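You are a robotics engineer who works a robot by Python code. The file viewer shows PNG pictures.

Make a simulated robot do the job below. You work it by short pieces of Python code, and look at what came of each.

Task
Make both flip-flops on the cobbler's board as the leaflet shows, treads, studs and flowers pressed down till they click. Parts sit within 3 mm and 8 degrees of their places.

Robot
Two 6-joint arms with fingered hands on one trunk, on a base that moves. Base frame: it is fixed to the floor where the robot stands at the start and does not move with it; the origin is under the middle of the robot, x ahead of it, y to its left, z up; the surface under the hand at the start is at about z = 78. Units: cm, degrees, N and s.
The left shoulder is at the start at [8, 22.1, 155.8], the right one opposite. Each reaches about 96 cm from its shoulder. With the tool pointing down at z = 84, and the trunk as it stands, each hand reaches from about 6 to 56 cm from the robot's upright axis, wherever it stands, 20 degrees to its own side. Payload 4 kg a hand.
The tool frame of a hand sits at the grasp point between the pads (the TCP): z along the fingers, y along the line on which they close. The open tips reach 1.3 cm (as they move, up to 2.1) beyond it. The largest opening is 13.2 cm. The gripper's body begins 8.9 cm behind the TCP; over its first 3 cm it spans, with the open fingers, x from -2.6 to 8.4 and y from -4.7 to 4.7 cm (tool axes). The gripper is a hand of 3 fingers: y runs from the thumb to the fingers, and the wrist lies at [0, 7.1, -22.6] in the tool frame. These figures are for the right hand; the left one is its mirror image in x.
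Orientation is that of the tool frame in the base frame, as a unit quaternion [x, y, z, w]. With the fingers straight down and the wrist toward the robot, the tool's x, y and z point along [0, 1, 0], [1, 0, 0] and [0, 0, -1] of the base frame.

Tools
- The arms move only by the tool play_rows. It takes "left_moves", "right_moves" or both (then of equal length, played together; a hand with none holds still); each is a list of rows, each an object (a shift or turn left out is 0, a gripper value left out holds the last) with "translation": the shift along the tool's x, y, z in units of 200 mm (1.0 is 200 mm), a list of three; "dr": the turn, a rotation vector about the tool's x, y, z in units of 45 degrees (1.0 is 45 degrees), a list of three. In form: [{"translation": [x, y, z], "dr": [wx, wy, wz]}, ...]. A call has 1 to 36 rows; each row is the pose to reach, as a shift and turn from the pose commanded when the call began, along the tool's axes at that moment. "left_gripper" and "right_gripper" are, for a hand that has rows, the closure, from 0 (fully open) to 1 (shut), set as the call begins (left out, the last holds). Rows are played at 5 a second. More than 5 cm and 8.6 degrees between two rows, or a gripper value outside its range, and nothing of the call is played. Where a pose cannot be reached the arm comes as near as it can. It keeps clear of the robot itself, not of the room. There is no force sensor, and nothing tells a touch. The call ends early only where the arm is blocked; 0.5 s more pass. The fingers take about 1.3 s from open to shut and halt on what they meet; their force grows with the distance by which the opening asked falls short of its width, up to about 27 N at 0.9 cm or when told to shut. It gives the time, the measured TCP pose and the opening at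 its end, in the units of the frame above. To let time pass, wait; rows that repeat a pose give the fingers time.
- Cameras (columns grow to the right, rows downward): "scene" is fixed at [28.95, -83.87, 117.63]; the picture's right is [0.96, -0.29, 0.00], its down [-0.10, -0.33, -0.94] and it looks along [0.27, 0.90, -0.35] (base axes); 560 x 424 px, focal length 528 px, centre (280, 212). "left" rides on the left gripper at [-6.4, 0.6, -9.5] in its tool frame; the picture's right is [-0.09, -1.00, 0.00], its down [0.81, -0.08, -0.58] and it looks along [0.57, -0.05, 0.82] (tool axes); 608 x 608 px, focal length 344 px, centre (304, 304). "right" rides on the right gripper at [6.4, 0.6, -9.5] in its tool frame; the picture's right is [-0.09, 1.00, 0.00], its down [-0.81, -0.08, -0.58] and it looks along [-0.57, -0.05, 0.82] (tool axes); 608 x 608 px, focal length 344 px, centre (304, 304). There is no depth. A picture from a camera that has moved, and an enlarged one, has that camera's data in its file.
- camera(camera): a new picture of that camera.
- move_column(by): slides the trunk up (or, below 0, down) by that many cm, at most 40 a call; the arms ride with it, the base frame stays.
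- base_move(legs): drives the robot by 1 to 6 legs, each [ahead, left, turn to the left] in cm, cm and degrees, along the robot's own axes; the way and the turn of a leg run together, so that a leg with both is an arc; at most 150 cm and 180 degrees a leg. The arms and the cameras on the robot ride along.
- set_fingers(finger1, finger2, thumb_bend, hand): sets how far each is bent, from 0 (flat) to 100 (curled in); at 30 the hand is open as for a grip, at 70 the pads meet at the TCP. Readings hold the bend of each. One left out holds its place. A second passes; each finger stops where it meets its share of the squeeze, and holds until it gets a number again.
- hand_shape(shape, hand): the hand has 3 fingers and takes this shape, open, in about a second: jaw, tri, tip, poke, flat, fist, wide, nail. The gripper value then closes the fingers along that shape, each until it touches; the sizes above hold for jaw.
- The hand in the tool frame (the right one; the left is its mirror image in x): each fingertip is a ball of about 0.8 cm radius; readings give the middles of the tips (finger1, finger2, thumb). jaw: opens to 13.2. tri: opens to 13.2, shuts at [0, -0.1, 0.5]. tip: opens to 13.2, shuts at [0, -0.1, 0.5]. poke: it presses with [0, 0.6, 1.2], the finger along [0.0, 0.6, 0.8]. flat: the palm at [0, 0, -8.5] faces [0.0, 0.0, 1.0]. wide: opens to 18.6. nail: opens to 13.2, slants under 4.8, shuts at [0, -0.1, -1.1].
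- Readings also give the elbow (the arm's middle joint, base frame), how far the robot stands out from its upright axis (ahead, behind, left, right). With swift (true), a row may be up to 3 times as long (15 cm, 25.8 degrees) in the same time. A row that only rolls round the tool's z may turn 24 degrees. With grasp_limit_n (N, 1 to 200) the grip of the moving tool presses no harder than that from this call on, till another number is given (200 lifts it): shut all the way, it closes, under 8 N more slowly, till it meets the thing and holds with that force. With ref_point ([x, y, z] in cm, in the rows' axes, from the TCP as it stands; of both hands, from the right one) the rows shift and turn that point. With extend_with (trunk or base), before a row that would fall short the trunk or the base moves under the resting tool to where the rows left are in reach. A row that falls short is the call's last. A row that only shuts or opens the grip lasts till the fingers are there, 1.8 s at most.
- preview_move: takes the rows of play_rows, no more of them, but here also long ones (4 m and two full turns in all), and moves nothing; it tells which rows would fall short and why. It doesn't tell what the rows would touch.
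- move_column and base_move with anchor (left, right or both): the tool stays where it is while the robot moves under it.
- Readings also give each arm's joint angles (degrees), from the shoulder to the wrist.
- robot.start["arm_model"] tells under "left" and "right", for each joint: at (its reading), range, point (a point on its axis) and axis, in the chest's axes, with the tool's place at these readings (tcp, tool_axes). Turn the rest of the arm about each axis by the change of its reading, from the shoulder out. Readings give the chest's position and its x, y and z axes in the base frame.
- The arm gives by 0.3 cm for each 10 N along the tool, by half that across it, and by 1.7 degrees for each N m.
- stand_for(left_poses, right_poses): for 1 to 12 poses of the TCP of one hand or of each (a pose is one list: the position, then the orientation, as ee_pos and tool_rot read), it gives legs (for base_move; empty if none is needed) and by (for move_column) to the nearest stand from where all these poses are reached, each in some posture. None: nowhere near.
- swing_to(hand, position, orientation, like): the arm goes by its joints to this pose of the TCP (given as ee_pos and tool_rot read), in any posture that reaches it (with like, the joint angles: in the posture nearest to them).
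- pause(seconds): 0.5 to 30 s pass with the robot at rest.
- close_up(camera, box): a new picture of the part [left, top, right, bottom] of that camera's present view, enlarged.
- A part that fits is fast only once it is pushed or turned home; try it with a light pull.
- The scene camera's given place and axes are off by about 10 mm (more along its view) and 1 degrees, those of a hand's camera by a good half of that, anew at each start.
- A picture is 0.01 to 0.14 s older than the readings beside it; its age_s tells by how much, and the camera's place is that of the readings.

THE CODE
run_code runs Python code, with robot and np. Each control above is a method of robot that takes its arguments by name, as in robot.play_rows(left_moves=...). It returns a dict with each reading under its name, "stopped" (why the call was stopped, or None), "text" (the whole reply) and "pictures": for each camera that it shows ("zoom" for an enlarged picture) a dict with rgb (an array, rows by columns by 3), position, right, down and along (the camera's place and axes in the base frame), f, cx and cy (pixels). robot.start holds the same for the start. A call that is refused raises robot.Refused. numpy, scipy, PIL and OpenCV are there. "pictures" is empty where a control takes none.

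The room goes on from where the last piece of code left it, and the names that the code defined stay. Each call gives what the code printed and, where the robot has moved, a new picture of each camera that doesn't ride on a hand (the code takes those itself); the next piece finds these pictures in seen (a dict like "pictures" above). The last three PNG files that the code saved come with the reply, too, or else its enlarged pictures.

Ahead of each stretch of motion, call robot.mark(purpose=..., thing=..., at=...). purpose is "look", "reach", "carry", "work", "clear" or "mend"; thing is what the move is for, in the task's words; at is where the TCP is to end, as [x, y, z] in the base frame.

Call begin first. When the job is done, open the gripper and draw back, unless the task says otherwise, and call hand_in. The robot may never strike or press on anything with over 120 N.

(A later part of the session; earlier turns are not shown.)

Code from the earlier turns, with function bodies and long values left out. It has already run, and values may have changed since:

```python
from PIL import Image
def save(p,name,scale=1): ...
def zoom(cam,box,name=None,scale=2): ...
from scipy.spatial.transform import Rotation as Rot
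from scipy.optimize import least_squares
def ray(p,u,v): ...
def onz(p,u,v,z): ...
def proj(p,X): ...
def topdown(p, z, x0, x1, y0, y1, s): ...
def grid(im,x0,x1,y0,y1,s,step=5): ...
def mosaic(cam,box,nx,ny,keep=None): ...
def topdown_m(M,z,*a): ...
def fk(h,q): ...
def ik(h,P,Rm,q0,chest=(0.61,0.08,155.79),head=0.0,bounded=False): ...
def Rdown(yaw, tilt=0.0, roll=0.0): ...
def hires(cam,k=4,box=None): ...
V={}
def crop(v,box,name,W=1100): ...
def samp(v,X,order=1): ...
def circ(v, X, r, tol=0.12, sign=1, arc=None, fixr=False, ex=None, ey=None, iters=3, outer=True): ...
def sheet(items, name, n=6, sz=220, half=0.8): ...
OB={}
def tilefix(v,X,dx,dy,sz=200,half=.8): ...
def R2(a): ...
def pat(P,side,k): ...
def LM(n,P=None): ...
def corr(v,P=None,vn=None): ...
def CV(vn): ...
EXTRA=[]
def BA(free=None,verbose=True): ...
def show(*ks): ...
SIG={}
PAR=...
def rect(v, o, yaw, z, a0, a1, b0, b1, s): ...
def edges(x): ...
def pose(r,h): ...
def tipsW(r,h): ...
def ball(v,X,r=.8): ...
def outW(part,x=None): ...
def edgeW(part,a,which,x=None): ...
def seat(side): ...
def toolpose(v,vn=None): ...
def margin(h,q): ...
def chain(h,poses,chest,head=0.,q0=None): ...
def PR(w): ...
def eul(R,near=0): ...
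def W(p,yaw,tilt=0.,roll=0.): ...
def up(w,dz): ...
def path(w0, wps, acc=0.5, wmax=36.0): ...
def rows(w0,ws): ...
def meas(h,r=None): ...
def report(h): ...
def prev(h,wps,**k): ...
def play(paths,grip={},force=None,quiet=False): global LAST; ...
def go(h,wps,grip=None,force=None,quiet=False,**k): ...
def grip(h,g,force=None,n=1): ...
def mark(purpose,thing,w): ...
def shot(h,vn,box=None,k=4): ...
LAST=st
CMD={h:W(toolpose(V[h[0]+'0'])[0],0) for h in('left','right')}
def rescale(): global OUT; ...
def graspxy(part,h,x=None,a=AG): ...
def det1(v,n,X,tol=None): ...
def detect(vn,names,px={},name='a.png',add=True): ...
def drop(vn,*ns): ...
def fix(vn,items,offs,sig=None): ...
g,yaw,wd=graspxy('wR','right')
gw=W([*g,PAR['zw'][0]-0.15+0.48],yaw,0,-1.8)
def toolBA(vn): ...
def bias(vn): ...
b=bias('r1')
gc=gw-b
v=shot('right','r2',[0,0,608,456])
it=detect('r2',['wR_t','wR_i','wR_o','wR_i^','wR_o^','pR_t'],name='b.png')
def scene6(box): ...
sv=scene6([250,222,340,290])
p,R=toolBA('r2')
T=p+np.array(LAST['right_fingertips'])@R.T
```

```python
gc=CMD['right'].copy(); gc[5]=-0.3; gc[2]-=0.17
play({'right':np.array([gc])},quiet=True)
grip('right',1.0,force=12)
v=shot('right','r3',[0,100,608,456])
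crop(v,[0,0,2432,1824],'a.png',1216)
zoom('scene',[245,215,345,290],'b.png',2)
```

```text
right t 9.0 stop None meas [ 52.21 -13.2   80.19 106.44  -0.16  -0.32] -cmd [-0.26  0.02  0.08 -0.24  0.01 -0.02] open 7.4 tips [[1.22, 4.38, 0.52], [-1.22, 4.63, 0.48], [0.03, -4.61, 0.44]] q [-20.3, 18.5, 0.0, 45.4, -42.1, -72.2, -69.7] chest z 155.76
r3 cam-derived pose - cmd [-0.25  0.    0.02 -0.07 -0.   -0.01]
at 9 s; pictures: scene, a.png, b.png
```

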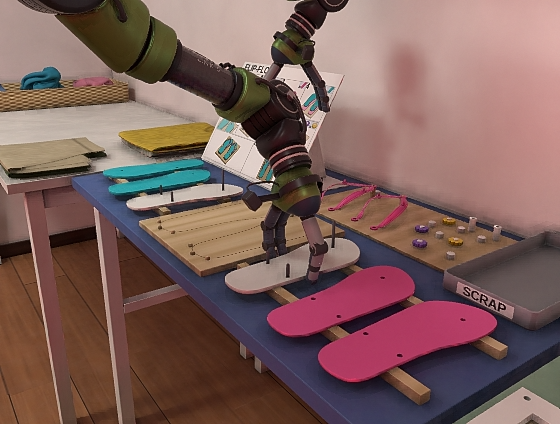

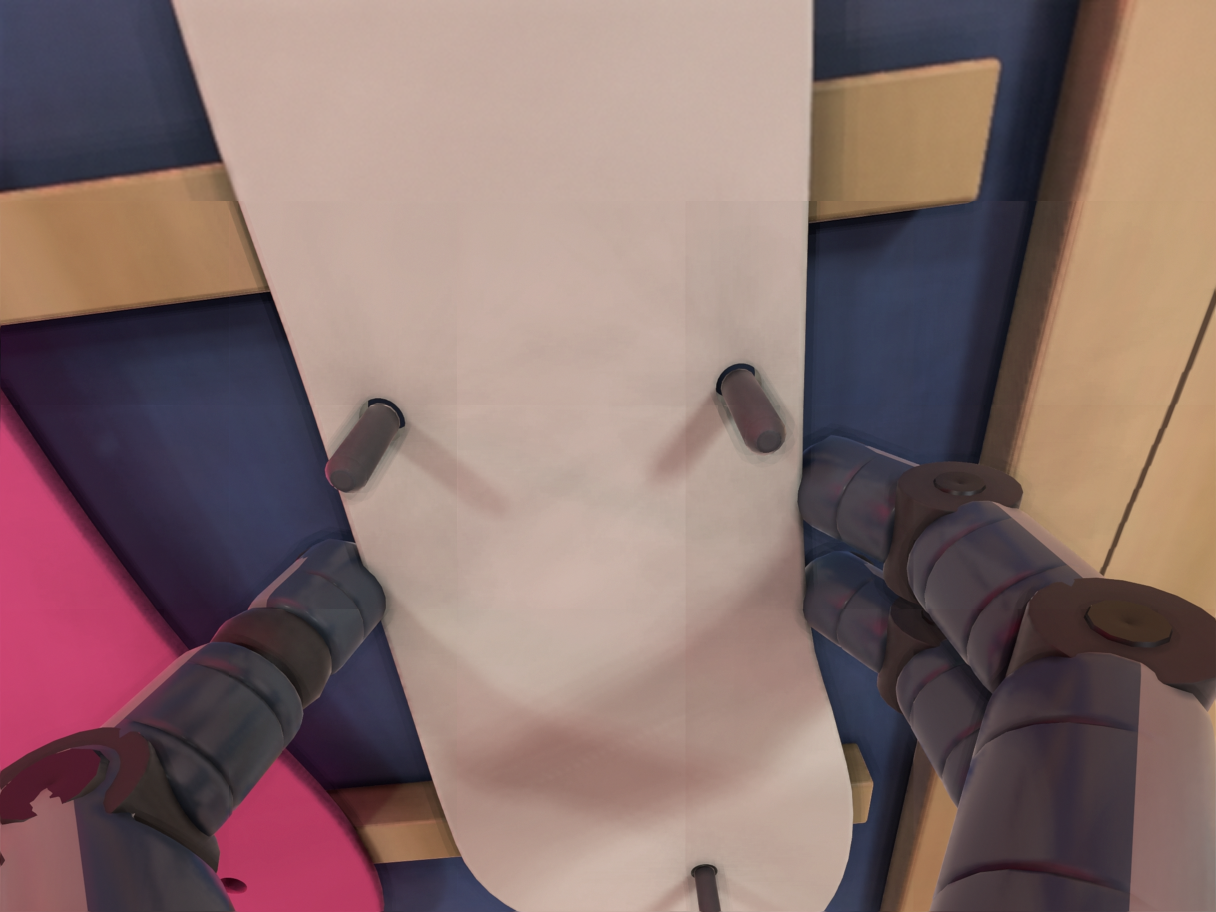

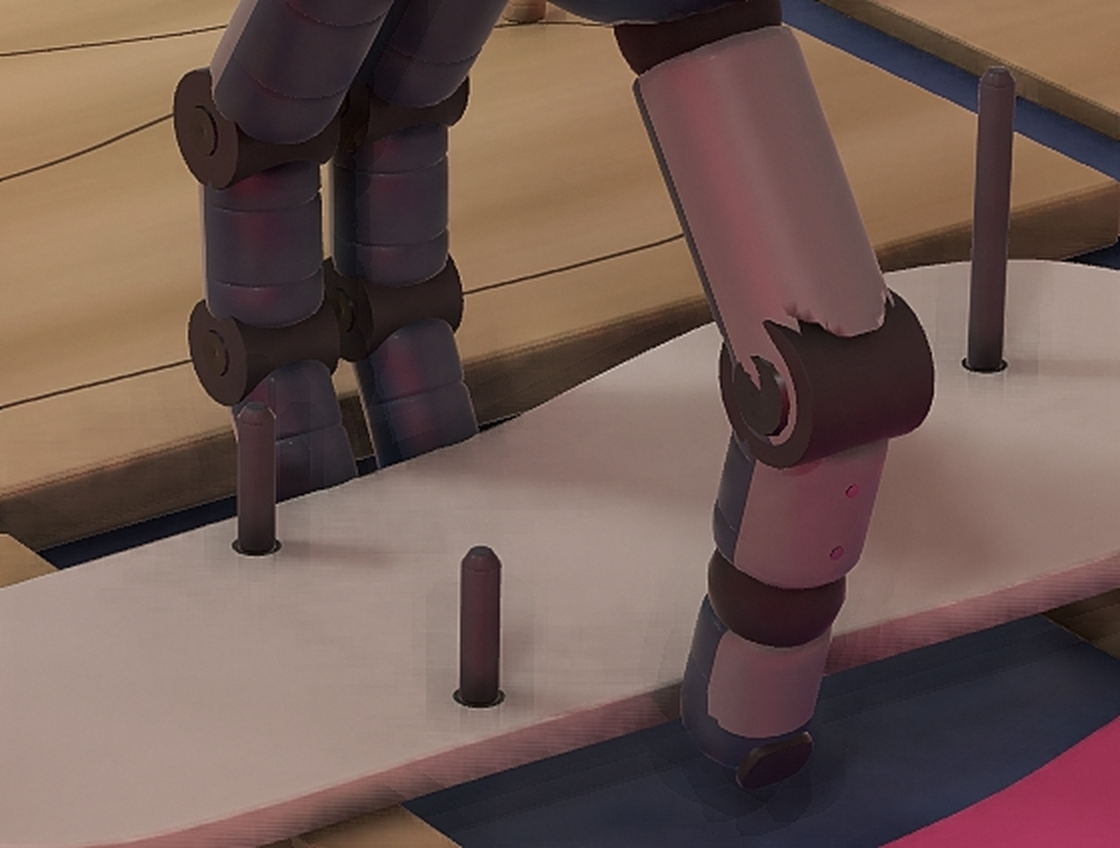

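```python
lib6='''
def solepts(side,names):
    return np.array([np.r_[pat(PAR,side,k[0]),(PAR['hpin'][0 if k[0]=='t' else 1] if k[-1]=='^' else 0.)] for k in names])
def T4(p,R): T=np.eye(4); T[:3,:3]=R; T[:3,3]=p; return T
def flat(x,z): return T4([x[0],x[1],z],Rot.from_euler('z',x[2],degrees=True).as_matrix())
def ap(T,X): return np.asarray(X)@T[:3,:3].T+T[:3,3]
def desc(T): return np.round(np.r_[T[:3,3],Rot.from_matrix(T[:3,:3]).as_euler('ZYX',degrees=True)],2)
def fitpose(views,X,T0,prior=(1,5)):
    # views: list of (view, index list, uv array)
    c=X.mean(0)
    def mk(x): return T0@T4(c+x[:3],Rot.from_rotvec(np.radians(x[3:])).as_matrix())@T4(-c,np.eye(3))
    def f(x):
        T=mk(x); return np.concatenate([((proj(v,ap(T,X[i]))-uv)/(0.15*v['k'])).ravel() for v,i,uv in views]+[x[:3]/prior[0],x[3:]/prior[1]])
    s=least_squares(f,np.zeros(6),loss='soft_l1',f_scale=2); sd=np.sqrt(np.diag(np.linalg.inv(s.jac.T@s.jac)))
    return mk(s.x),s.fun[:-6],sd
def heldsole(vn,part,T0,ks,name='b.png',px={}):
    v=CV(vn); X=solepts(part[1],ks); T=T0
    for rep in range(2):
        items=[]
        for k,x in zip(ks,ap(T,X)):
            if k in px and rep==0: x=onz(v,px[k][0]*2,px[k][1]*2,x[2])
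            c=det1(v,part+'_'+k,x,tol=(0.1 if k[-1]=='^' else .22) if rep==0 else None); items.append((k,v,c))
        T,r,sd=fitpose([(v,list(range(len(ks))),np.array([c['uv'] for _,_,c in items]))],X,T0)
    sheet(items,name,7,200)
    Ht=np.linalg.inv(T4(*toolBA(vn)))@T
    print('sole',desc(T),'res',np.round(np.abs(r).max(),1),'sd',np.round(sd,2),'r',[round(c['r'],3) for _,_,c in items]); return T,Ht
def toolfor(Tobj,Ht,near):
    T=Tobj@np.linalg.inv(Ht); return np.r_[T[:3,3],eul(T[:3,:3],near)]
'''
exec(lib6)
T,Ht=heldsole('r3','wR',flat(PAR['wR'],PAR['zw'][0]),['t','i','o','i^','o^'])
sR=seat('R'); print(sR)
ZB=PAR['zg'][0]-0.5
tw=toolfor(flat(sR[0],ZB+0.5),Ht,107); print(tw)
hov=up(tw,2.0)-np.array([-.2,.05,.05,0,0,0])
c0=CMD['right'].copy()
wps=[(up(c0,3.0),6),(up(hov,1.4),13),(hov,6)]
print(path(c0,wps)[:,:3].round(1).tolist())
if prev('right',wps):
    mark('carry','right white sole',up(tw,.7))
    go('right',wps)
    v=shot('right','r4')
    crop(v,[0,0,2432,2432],'a.png',1216)
```

```text
sole [60.76 -8.6  79.92 16.38  0.01  0.4 ] res 8.0 sd [0.01 0.   0.01 0.22 0.06 0.04] r [0.35, 0.35, 0.35, np.float64(0.115), np.float64(0.173)]
(array([57.901,  5.242, 16.628,  0.526]), array([-0.007,  0.007, -0.007,  0.004, -0.005,  0.006]))
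[ 49.378   0.586  79.94  106.857  -0.187   0.09 ]
[[52.5, -13.2, 80.3], [52.5, -13.2, 81.0], [52.4, -13.1, 82.0], [52.3, -12.2, 82.8], [51.9, -10.5, 83.1], [51.4, -8.0, 83.2], [50.9, -5.6, 83.2], [50.3, -3.1, 83.2], [49.9, -1.0, 83.1], [49.6, 0.2, 82.6], [49.6, 0.5, 82.1], [49.6, 0.5, 81.9]]
12 rows; every row is in reach
right t 12.4 stop None meas [ 49.28   0.68  82.   106.55  -0.11   0.02] -cmd [-0.3   0.14  0.11 -0.3   0.07 -0.07] open 7.34 tips [[1.22, 4.38, 0.52], [-1.22, 4.63, 0.48], [0.03, -4.61, 0.44]] q [-37.1, 26.7, 0.0, 35.5, -37.7, -80.7, -56.9] chest z 155.8
r4 cam-derived pose - cmd [-0.39  0.14  0.1  -0.17  0.04 -0.17]
at 12 s; pictures: scene, b.png, a.png
```

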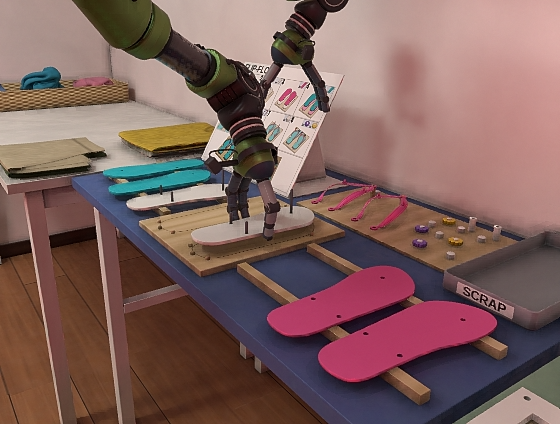

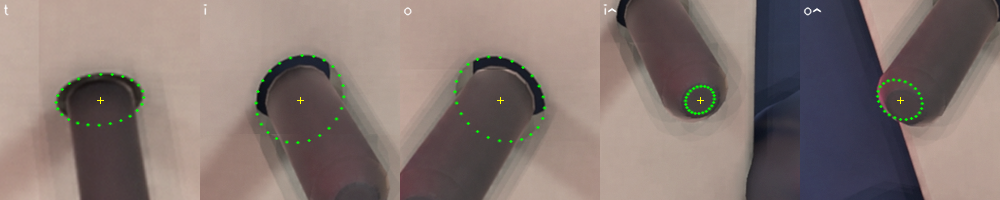

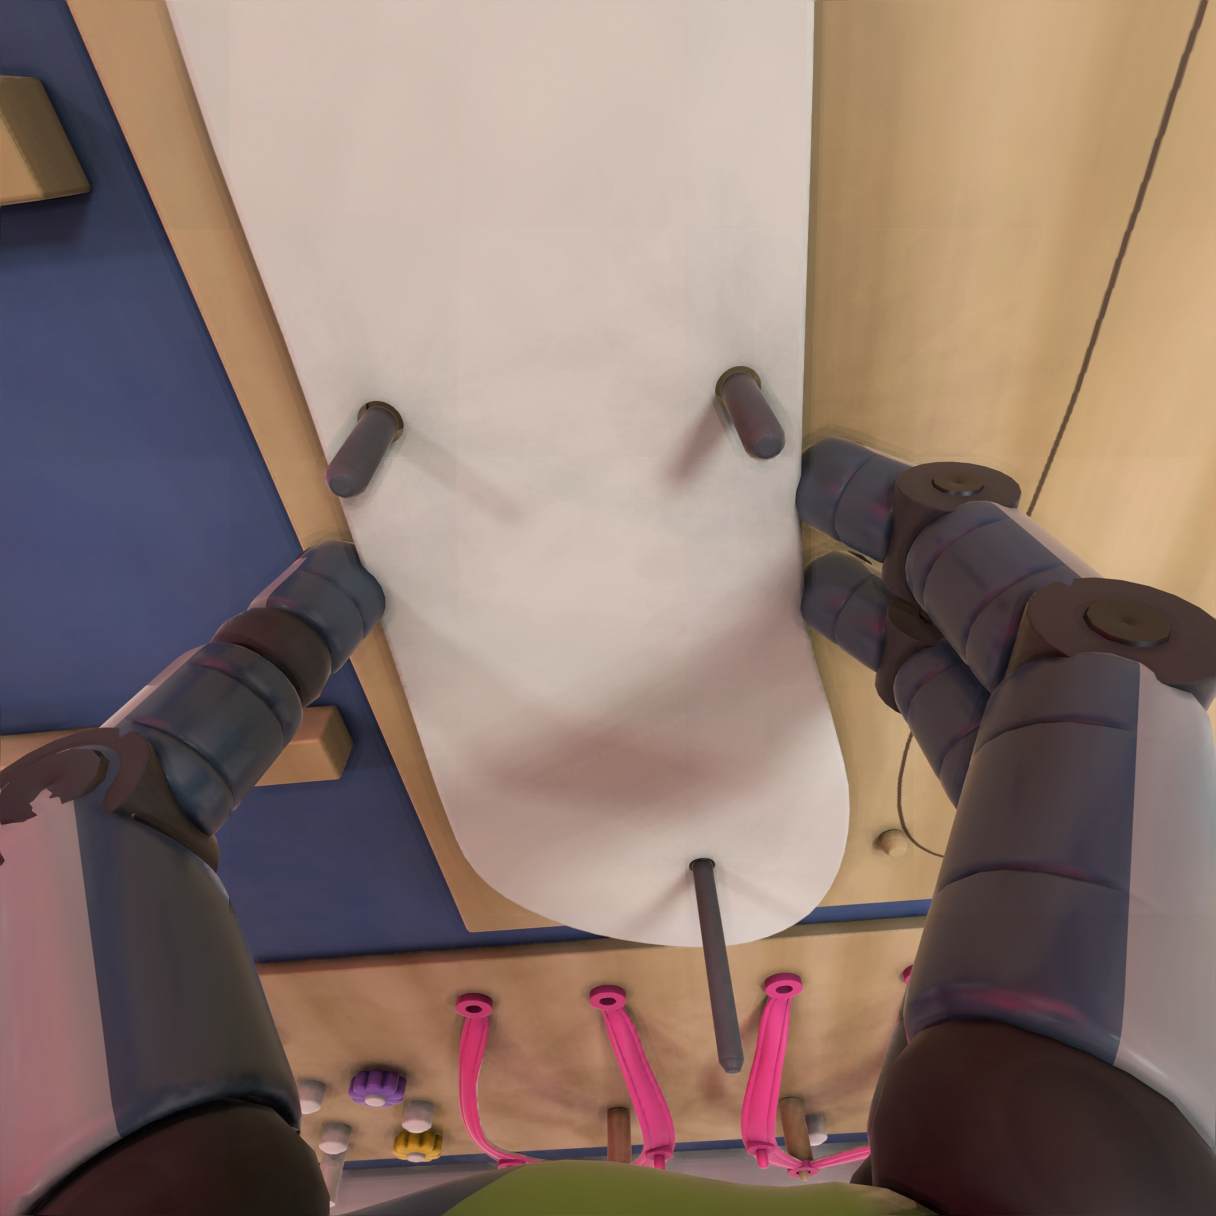

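```python
def det2(v,n,X,tol=None):
    if n.startswith('ring'): return circ(v,X,.33,tol=tol or .12)
    return det0(v,n,X,tol)
det0=det1; det1=det2
s0=CV('s0')
for n,(a,b) in {'ringAr':(922,308),'ringAl':(863,282),'ringBr':(794,251)}.items():
    PAR[n]=onz(s0,a*2+400,b*2+750,78.85)
PAR['ringBl']=onz(CV('l0'),526*2,112*2,78.85)
detect('s0',['ringAr','ringAl','ringBr'],name='a.png')
detect('l0',['ringBl'],name='b.png')
detect('r1',['ringAr','ringAl'],px={'ringAr':(784,881),'ringAl':(902,874)},name='b.png')
it=detect('r4',['ringAr','ringAl','ringBr','gL2'],px={'ringAr':(475,1008),'ringAl':(608,1000),'ringBr':(783,988),'gL2':(895,849)},name='c.png')
```

```text
ringAr d [0.05 0.09] r 0.326 q 0.012
ringAl d [0.14 0.09] r 0.322 q 0.011
ringBr d [ 0.06 -0.02] r 0.315 q 0.018
ringBl d [0.02 0.05] r 0.344 q 0.002
ringAr d [0.08 0.09] r 0.327 q 0.004
ringAl d [0.16 0.1 ] r 0.328 q 0.005
ringAr d [-0.06  0.13] r 0.324 q 0.007
ringAl d [0.04 0.14] r 0.327 q 0.007
ringBr d [-0.01  0.06] r 0.331 q 0.004
gL2 d [-0.17  0.06] r 0.257 q 0.012
at 12 s; pictures: a.png, b.png, c.png
```

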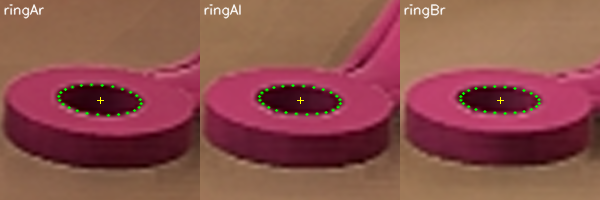

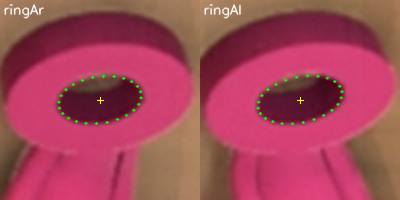

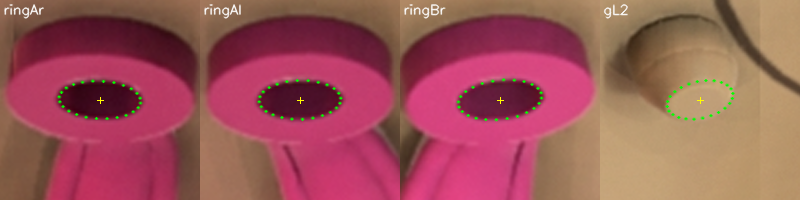

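```python
fix('r4',it,{'gL2':(2,3)})
EXTRA.append(lambda P:np.array([P['ringAr'][2]-P['ringAl'][2],P['ringAr'][2]-P['ringBr'][2],P['ringAr'][2]-P['ringBl'][2]])/0.01)
BA(); rescale(); show('m_scene','m_right','pat','zg','board','ringAr','e_r4'); print(bias('r4'))
def fitsole(views,part,T0,name='b.png'):
    # views: [(view, keys)]
    allk=['t','i','o','t^','i^','o^']; X=solepts(part[1],allk); T=T0
    for rep in range(3):
        items=[]; vs=[]
        for v,ks in views:
            idx=[allk.index(k) for k in ks]; uv=[]
            for k,x in zip(ks,ap(T,X[idx])):
                if rep==0 and v['cam']=='scene': continue
                c=det1(v,part+'_'+k,x,tol=(0.07 if k[-1]=='^' else .22) if rep<2 else None); items.append((k,v,c)); uv.append(c['uv'])
            if uv: vs.append((v,idx,np.array(uv)))
        T,r,sd=fitpose(vs,X,T0)
    sheet(items,name,7,200)
    print('sole',desc(T),'res',np.round(r,1),'sd',np.round(sd,2),'r',[round(float(c['r']),3) for _,_,c in items]); return T
sv=scene6([185,190,325,262])
T=fitsole([(CV('r4'),['t','i','o','i^'])],'wR',T4(*toolBA('r4'))@Ht)
T=fitsole([(CV('r4'),['t','i','o','i^']),(sv,['t','i','o'])],'wR',T)
sR=seat('R'); print(sR[0]); ZB=PAR['zg'][0]-0.5
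p,R=toolBA('r4'); print('tips',p+np.array(LAST['right_fingertips'])@R.T,ZB)
crop(sv,np.array([185,190,325,262])*6,'a.png',1200)
```

```text
cost 23.8 n 184
m_scene [-1.435  1.405  0.043  0.234  0.882 -0.342] +- [0.133 0.066 0.179 0.031 0.078 0.041]
m_right [ 0.163  0.142 -0.758 -0.72   0.722  0.423] +- [0.058 0.057 0.058 0.074 0.096 0.092]
pat [12.658  0.607 -4.92 ] +- [0.028 0.009 0.014]
zg [79.71] +- [0.058]
board [48.446  7.351 17.59 ] +- [0.049 0.056 0.102]
ringAr [72.999  0.185 78.862] +- [0.059 0.06  0.066]
e_r4 [ 0.07  -0.027  0.001 -0.043 -0.019 -0.016] +- [0.061 0.062 0.059 0.091 0.092 0.097]
[-0.312  0.101  0.098 -0.188  0.033 -0.128]
sole [57.88  5.24 81.54 16.46  0.84 -0.66] res [ 0.2  0.5 -3.  -2.3  0.7 -0.5  0.8  2. ] sd [0.01 0.   0.01 0.14 0.07 0.04] r [0.35, 0.35, 0.35, 0.15]
sole [57.88  5.24 81.54 16.46  0.91 -0.56] res [ 0.4  0.7 -2.  -1.9 -0.  -0.6  1.4  3.7 -0.7  0.3 -0.4  2.7 -0.   3.1] sd [0.   0.   0.01 0.15 0.07 0.04] r [0.35, 0.35, 0.35, 0.15, 0.35, 0.35, 0.35]
[57.898  5.228 16.563  0.523]
tips [[46.842  4.484 81.467]
 [49.108  5.423 81.514]
 [50.561 -3.787 81.545]] 79.21033722890023
at 12 s; pictures: b.png, a.png
```

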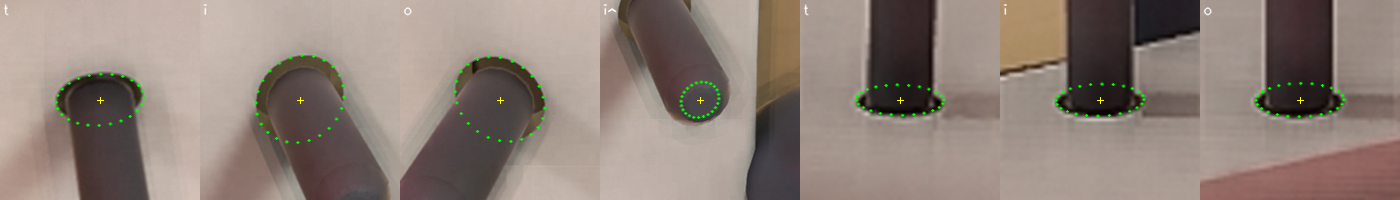

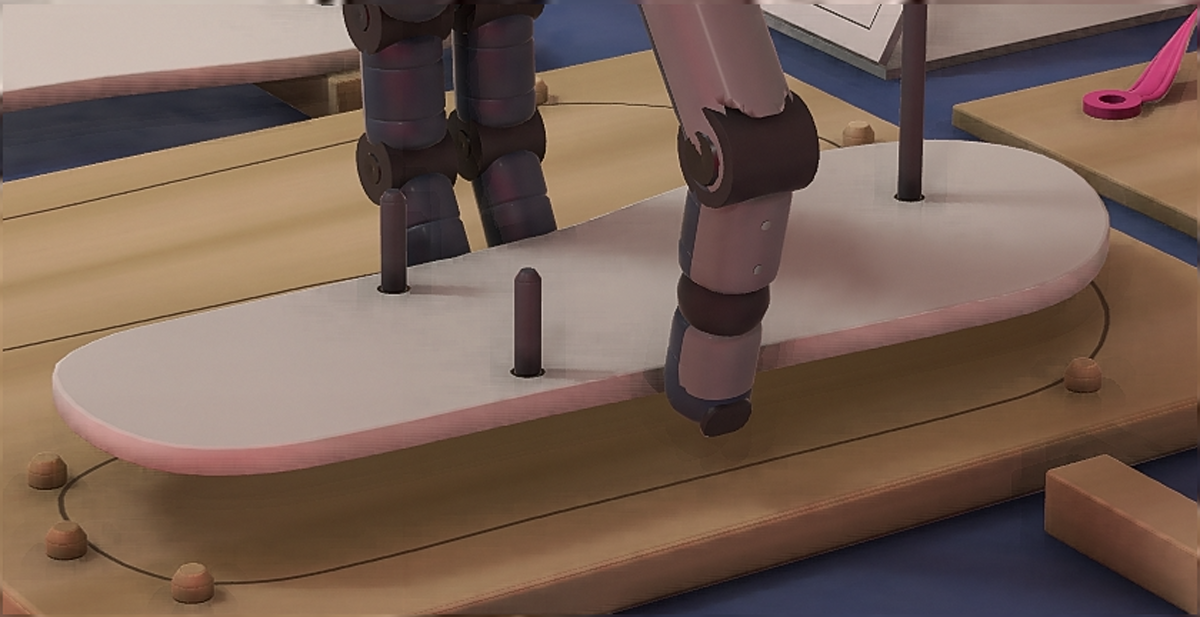

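```python
w=CMD['right']+np.array([0.04,-0.01,-1.36,0.1,0,0])
go('right',[(w,3)],acc=0.4)
mark('clear','right white sole',w)
grip('right',0.30)
sv=scene6([185,190,325,262])
crop(sv,np.array([185,190,325,262])*6,'a.png',1400)
v=shot('right','r5')
crop(v,[0,0,2432,2432],'b.png',1216)
```

```text
right t 13.8 stop None meas [ 49.23   0.61  80.66 107.02  -0.02  -0.11] -cmd [-0.39  0.08  0.13  0.07  0.17 -0.2 ] open 7.34 tips [[1.22, 4.38, 0.52], [-1.22, 4.63, 0.48], [0.03, -4.61, 0.44]] q [-37.1, 30.6, 0.0, 25.7, -38.5, -75.8, -53.5] chest z 155.81
right t 15.4 stop None meas [ 49.33   0.64  80.56 107.02   0.     0.  ] -cmd [-0.29  0.11  0.03  0.07  0.19 -0.09] open 9.35 tips [[1.21, 5.83, 0.57], [-1.22, 5.53, 0.59], [-0.01, -5.54, 0.47]] q [-37.1, 30.7, 0.0, 25.4, -38.6, -75.7, -53.5] chest z 155.8
r5 cam-derived pose - cmd [-0.3   0.12  0.05  0.25  0.24 -0.11]
at 15 s; pictures: scene, a.png, b.png
```

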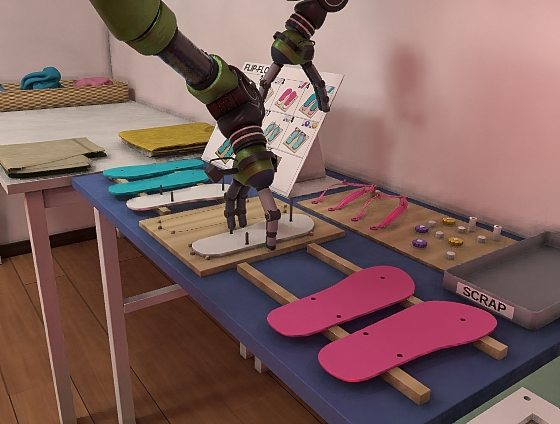

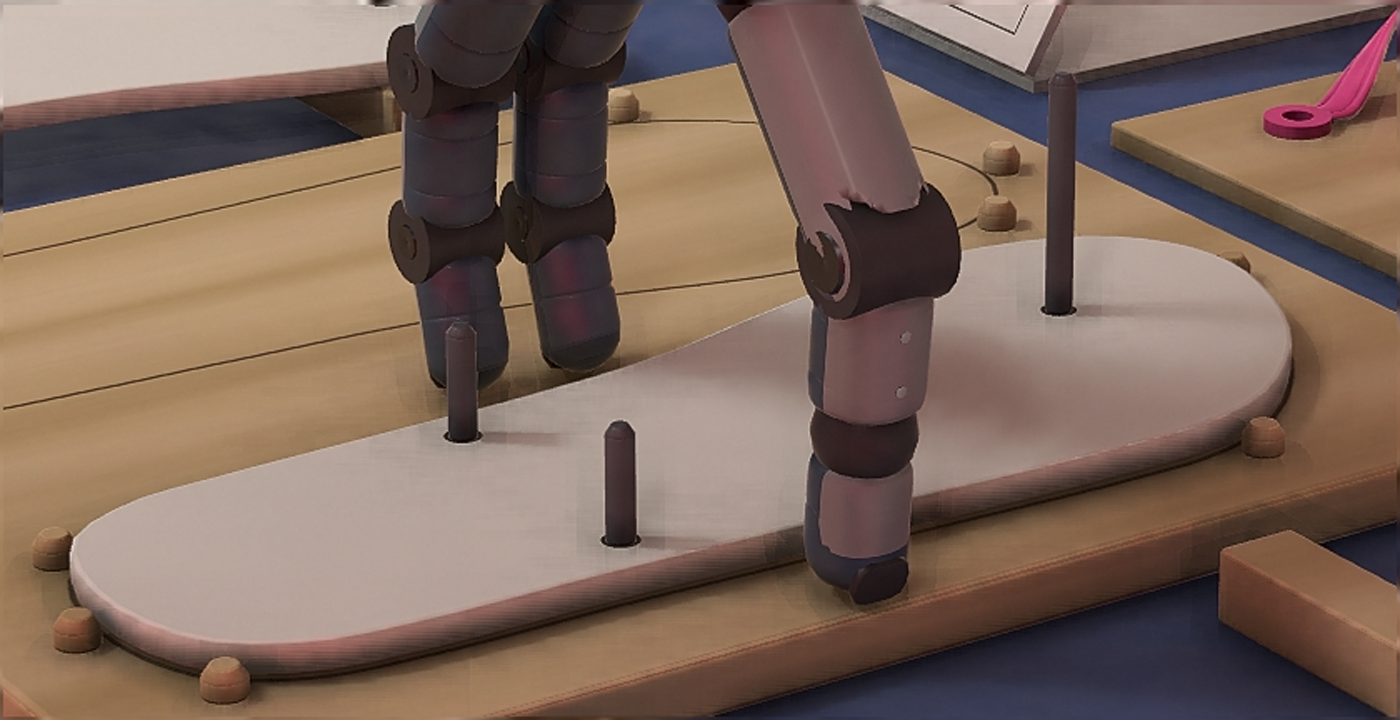

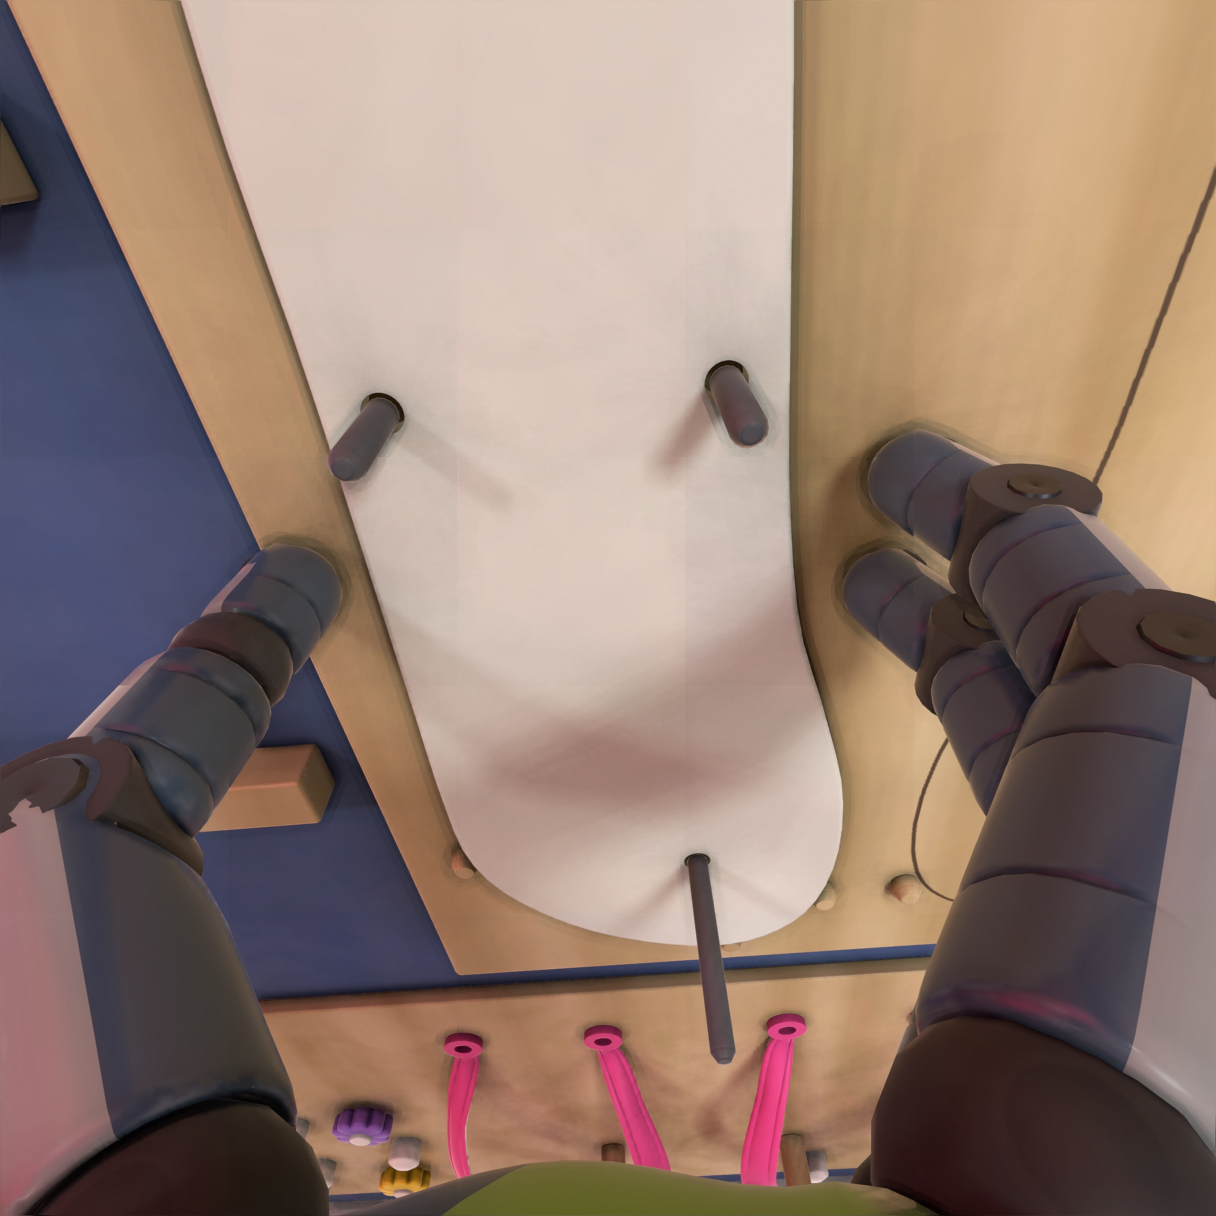

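```python
it=detect('r5',['ringAr','ringAl','ringBr','gL2'],name='c.png')
BA(free=['e_r5']); print(bias('r5'))
T=fitsole([(CV('r5'),['t','i','o']),(sv,['t','i','o'])],'wR',flat(sR[0],ZB+.55))
a=(-23,7,-8.5,5.5,36)
Image.fromarray(np.hstack([grid(rect(x,sR[0],sR[0][2],T[2,3],*a),*a,step=2) for x in (sv,CV('r5'))])).save('a.png')
```

```text
ringAr d [0.12 0.04] r 0.316 q 0.008
ringAl d [0.1  0.03] r 0.328 q 0.006
ringBr d [0.08 0.02] r 0.330 q 0.007
gL2 d [ 0.1 -0. ] r 0.251 q 0.008
cost 12.8 n 192
[-0.432  0.127  0.064  0.152  0.239 -0.12 ]
sole [57.83  5.23 79.93 16.84  0.02  0.09] res [-0.4 -0.1 -0.4  0.1  0.3  0.4 -1.3 -0.5 -1.7 -0.1 -1.4  0.3] sd [0.   0.01 0.01 0.23 0.07 0.04] r [0.35, 0.35, 0.35, 0.35, 0.35, 0.35]
at 15 s; pictures: c.png, b.png, a.png
```

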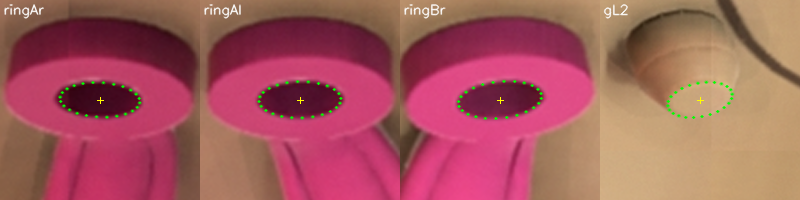

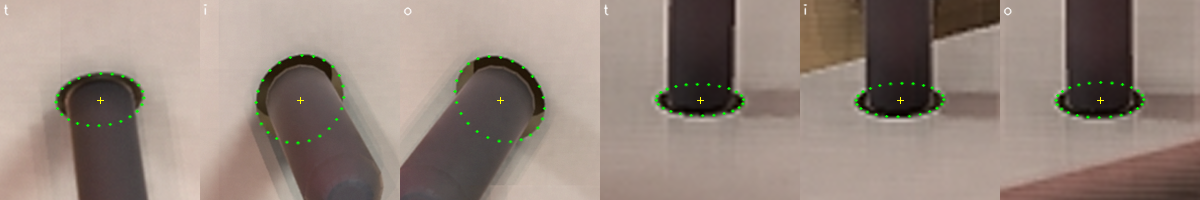

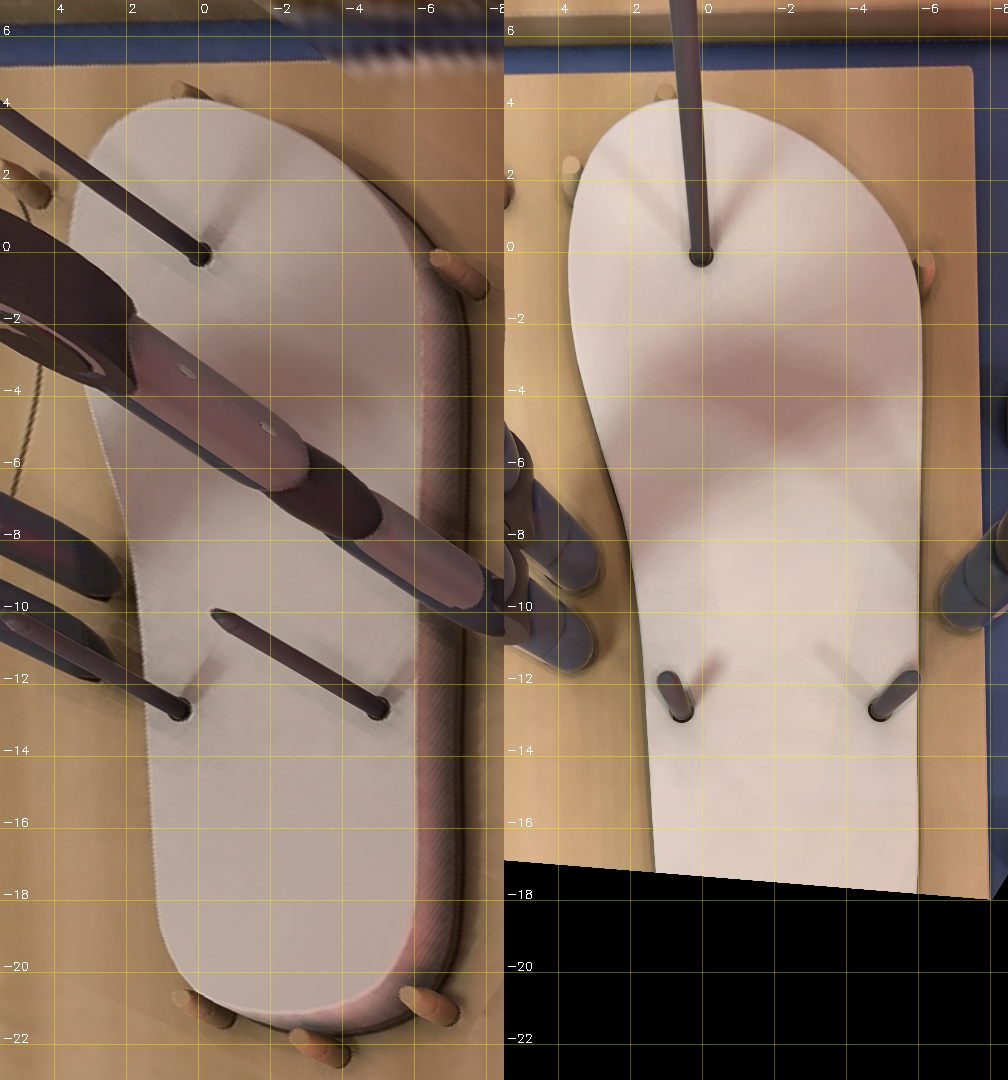

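```python
# seated right base as new marks
PAR['WR']=np.r_[T[:2,3],desc(T)[3]]; PAR['zW']=np.array([T[2,3]])
V['s1']=hires('scene',6,[185,190,325,262])
detect('r5',['WR_t','WR_i','WR_o'],name='b.png'); detect('s1',['WR_t','WR_i','WR_o'],name='b.png')
BA(); rescale(); show('WR','zW','zw','zp','zt','wL','pR')
g,yaw,wd=graspxy('pR','right'); hR=W([*g,84.5],yaw)-np.array([-.2,0.05,0.05,0,0,0])
g,yaw,wd=graspxy('wL','left'); hL=W([*g,86.5],yaw)
c0=CMD['right'].copy()
wr=[(up(c0,4.8),9),(up(hR,1.5),16),(hR,8)]
wl=[(W([57,23.5,91.5],-42),15),(hL,15)]
okR=prev('right',wr); okL=prev('left',wl)
if okR and okL:
    mark('reach','left white sole',up(hL,-6.3))
    play({'right':path(CMD['right'],wr),'left':path(CMD['left'],wl)},{'left':0.30})
    v=shot('left','l1'); crop(v,[0,0,2432,2432],'a.png',1216)
    v=shot('right','r6'); crop(v,[0,0,2432,2432],'c.png',1216)
```

```text
WR_t d [0. 0.] r 0.350 q 0.004
WR_i d [0. 0.] r 0.350 q 0.000
WR_o d [-0. -0.] r 0.350 q 0.000
WR_t d [ 0.03 -0.05] r 0.350 q 0.011
WR_i d [ 0.04 -0.01] r 0.350 q 0.008
WR_o d [0.04 0.  ] r 0.350 q 0.013
cost 25.8 n 204
WR [57.877  5.235 16.833] +- [0.041 0.058 0.114]
zW [79.918] +- [0.06]
zw [79.996] +- [0.059]
zp [79.774] +- [0.059]
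zt [80.061] +- [0.066]
wL [49.299 27.331 18.762] +- [0.057 0.083 0.214]
pR [ 63.823 -20.685  16.621] +- [0.044 0.043 0.091]
15 rows; every row is in reach
15 rows; every row is in reach
right t 19.7 stop None meas [ 55.46 -25.18  84.56 106.68   0.06  -0.36] -cmd [-0.23  0.17  0.11  0.06  0.06 -0.36] open 9.38 tips [[1.19, 5.44, 0.64], [-1.21, 5.47, 0.6], [-0.01, -5.54, 0.47]] q [-4.4, 15.5, 0.0, 57.9, -41.8, -69.5, -88.3] chest z 155.91
left t 19.7 stop None meas [ 39.53  26.14  86.64 -71.11   0.09  -0.13] -cmd [-0.31 -0.13  0.14  0.13  0.09 -0.13] open 9.08 tips [[-1.24, 5.38, 0.44], [1.25, 5.38, 0.44], [-0.01, -5.51, 0.36]] q [-4.4, -5.3, 0.0, 86.8, -36.4, -97.7, -66.5] chest z 155.91
l1 cam-derived pose - cmd [-0.23 -0.04  0.07  0.09 -0.02 -0.29]
r6 cam-derived pose - cmd [-0.21  0.19  0.17  0.11  0.19 -0.35]
at 20 s; pictures: scene, b.png, a.png, c.png
```

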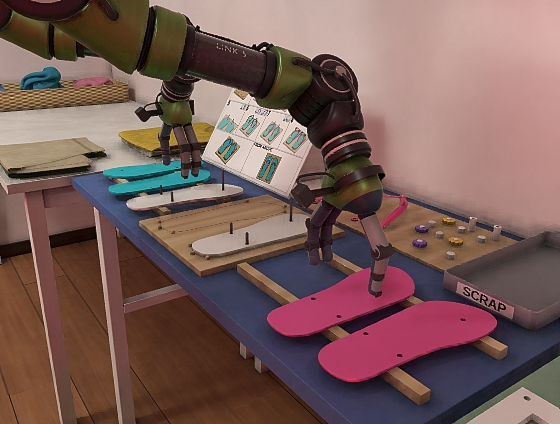

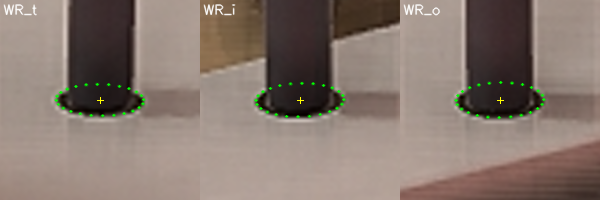

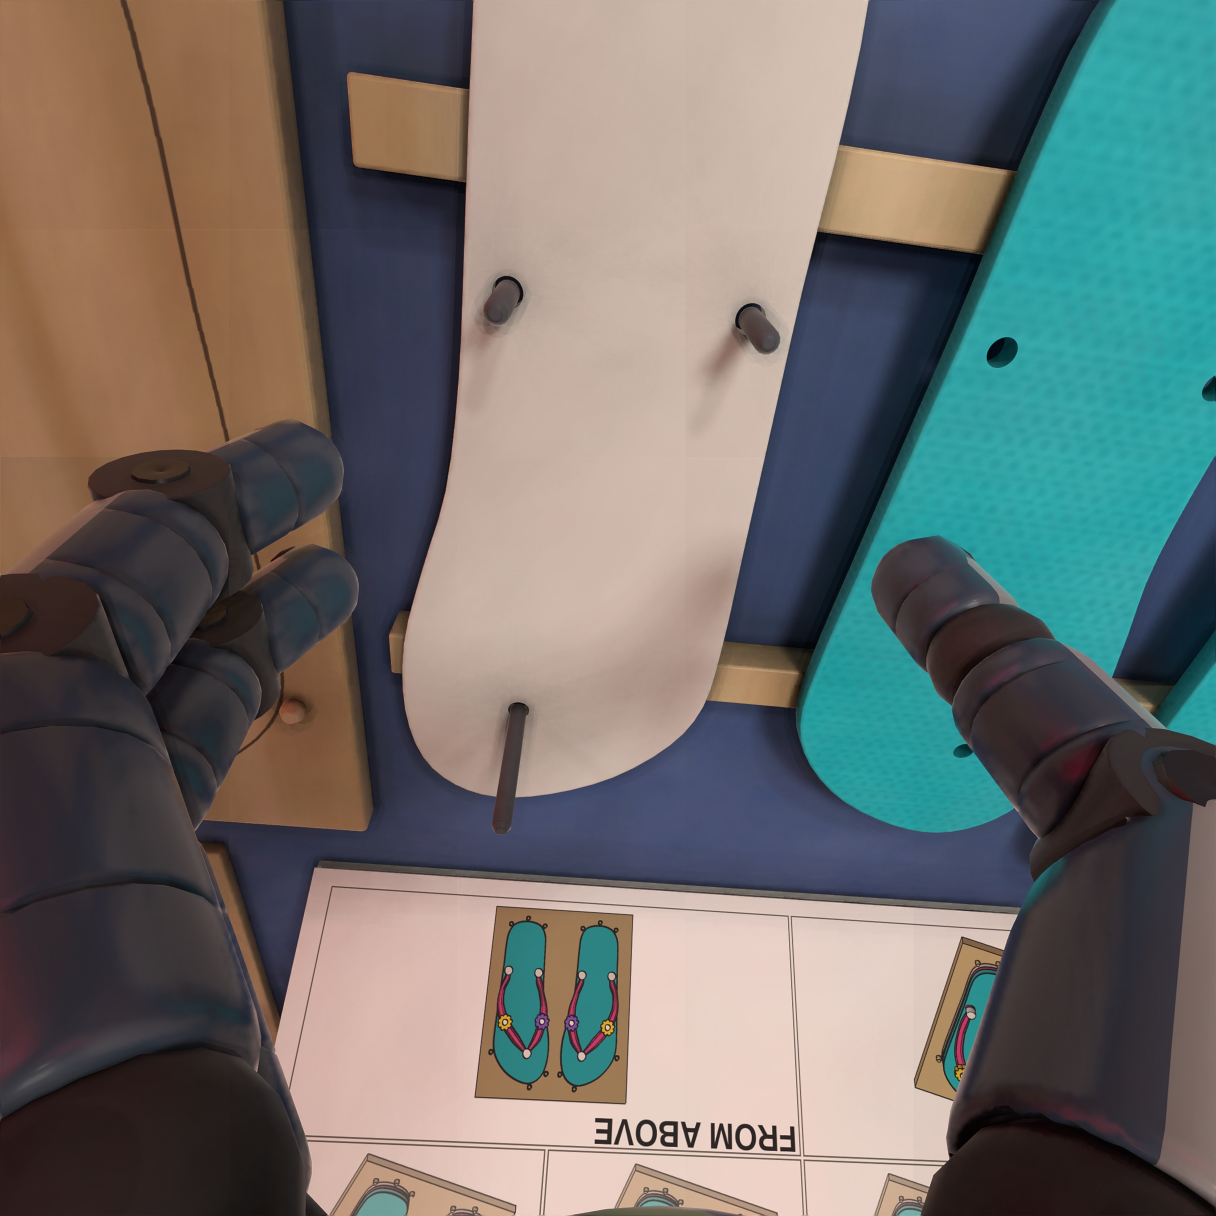

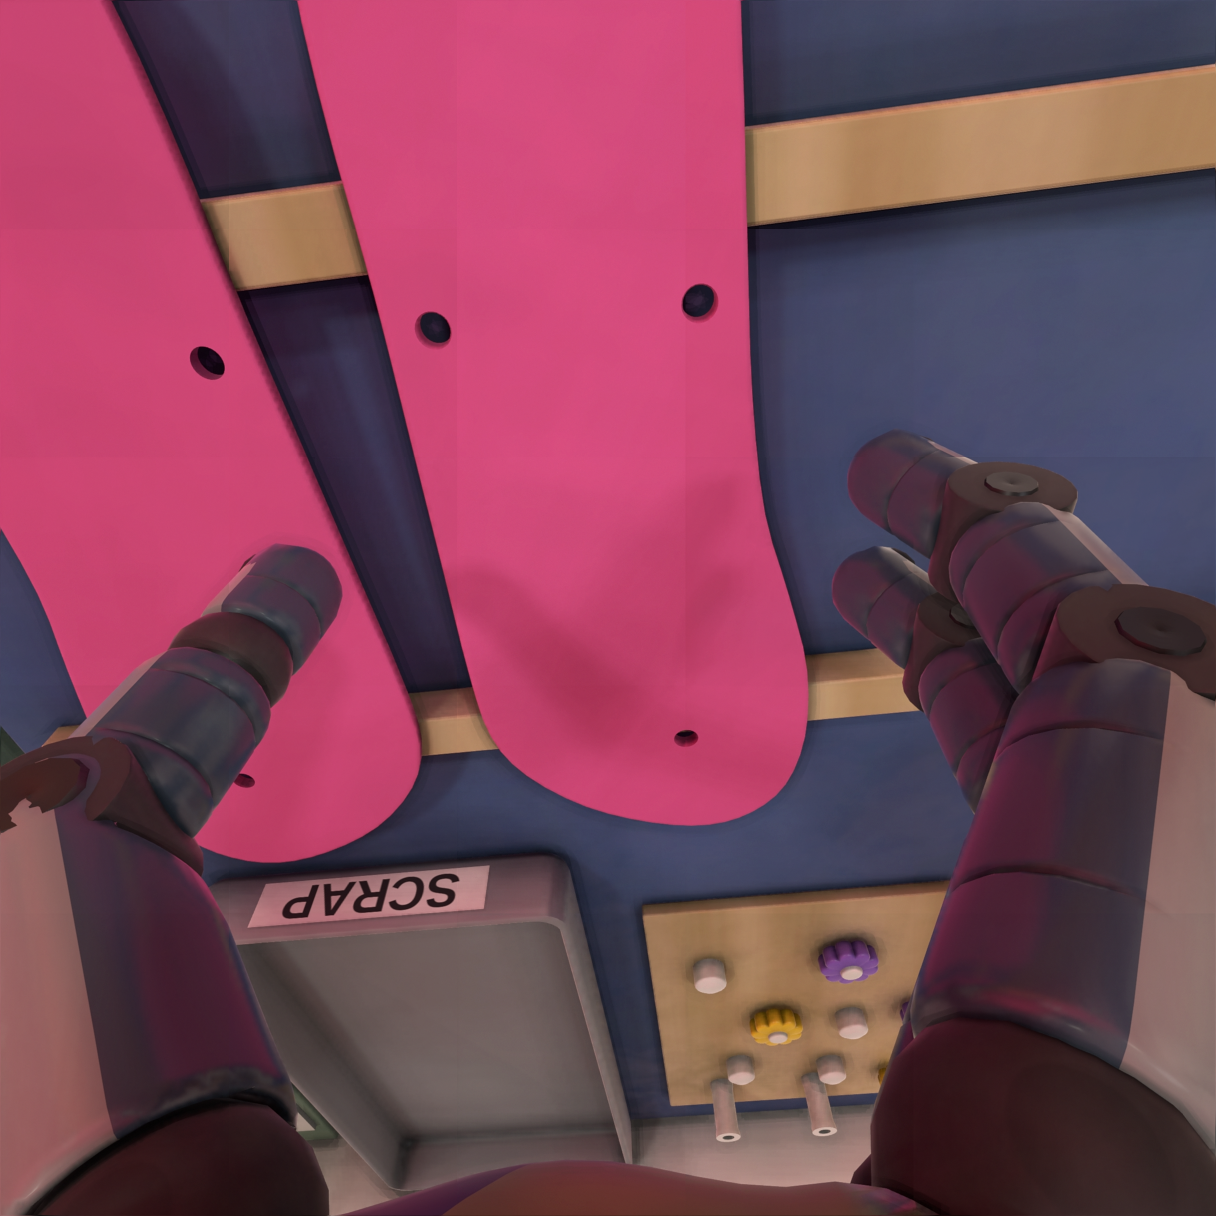

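```python
it=detect('r6',['pR_t','pR_i','pR_o','pL_o'],name='b.png')
it=detect('l1',['wL_t','wL_i','wL_o','wL_i^','wL_o^','tR_o','gL0'],px={'wL_t':(518,710),'wL_i':(507,291),'wL_o':(751,318),'wL_i^':(498,311),'wL_o^':(768,342),'tR_o':(1002,352),'gL0':(290,715)},name='b.png')
zoom('scene',[222,58,347,152],'a.png',2.4)
```

```text
pR_t d [0.03 0.15] r 0.369 q 0.003
pR_i d [0.   0.14] r 0.368 q 0.003
pR_o d [0.02 0.11] r 0.369 q 0.003
pL_o d [0.02 0.1 ] r 0.342 q 0.001
wL_t d [0.11 0.02] r 0.350 q 0.003
wL_i d [0.13 0.03] r 0.350 q 0.003
wL_o d [0.13 0.02] r 0.350 q 0.003
wL_i^ d [0.12 0.04] r 0.118 q 0.003
wL_o^ d [0.12 0.02] r 0.117 q 0.004
tR_o d [ 0.12 -0.02] r 0.343 q 0.001
gL0 d [0.11 0.04] r 0.277 q 0.007
at 20 s; pictures: b.png, a.png
```

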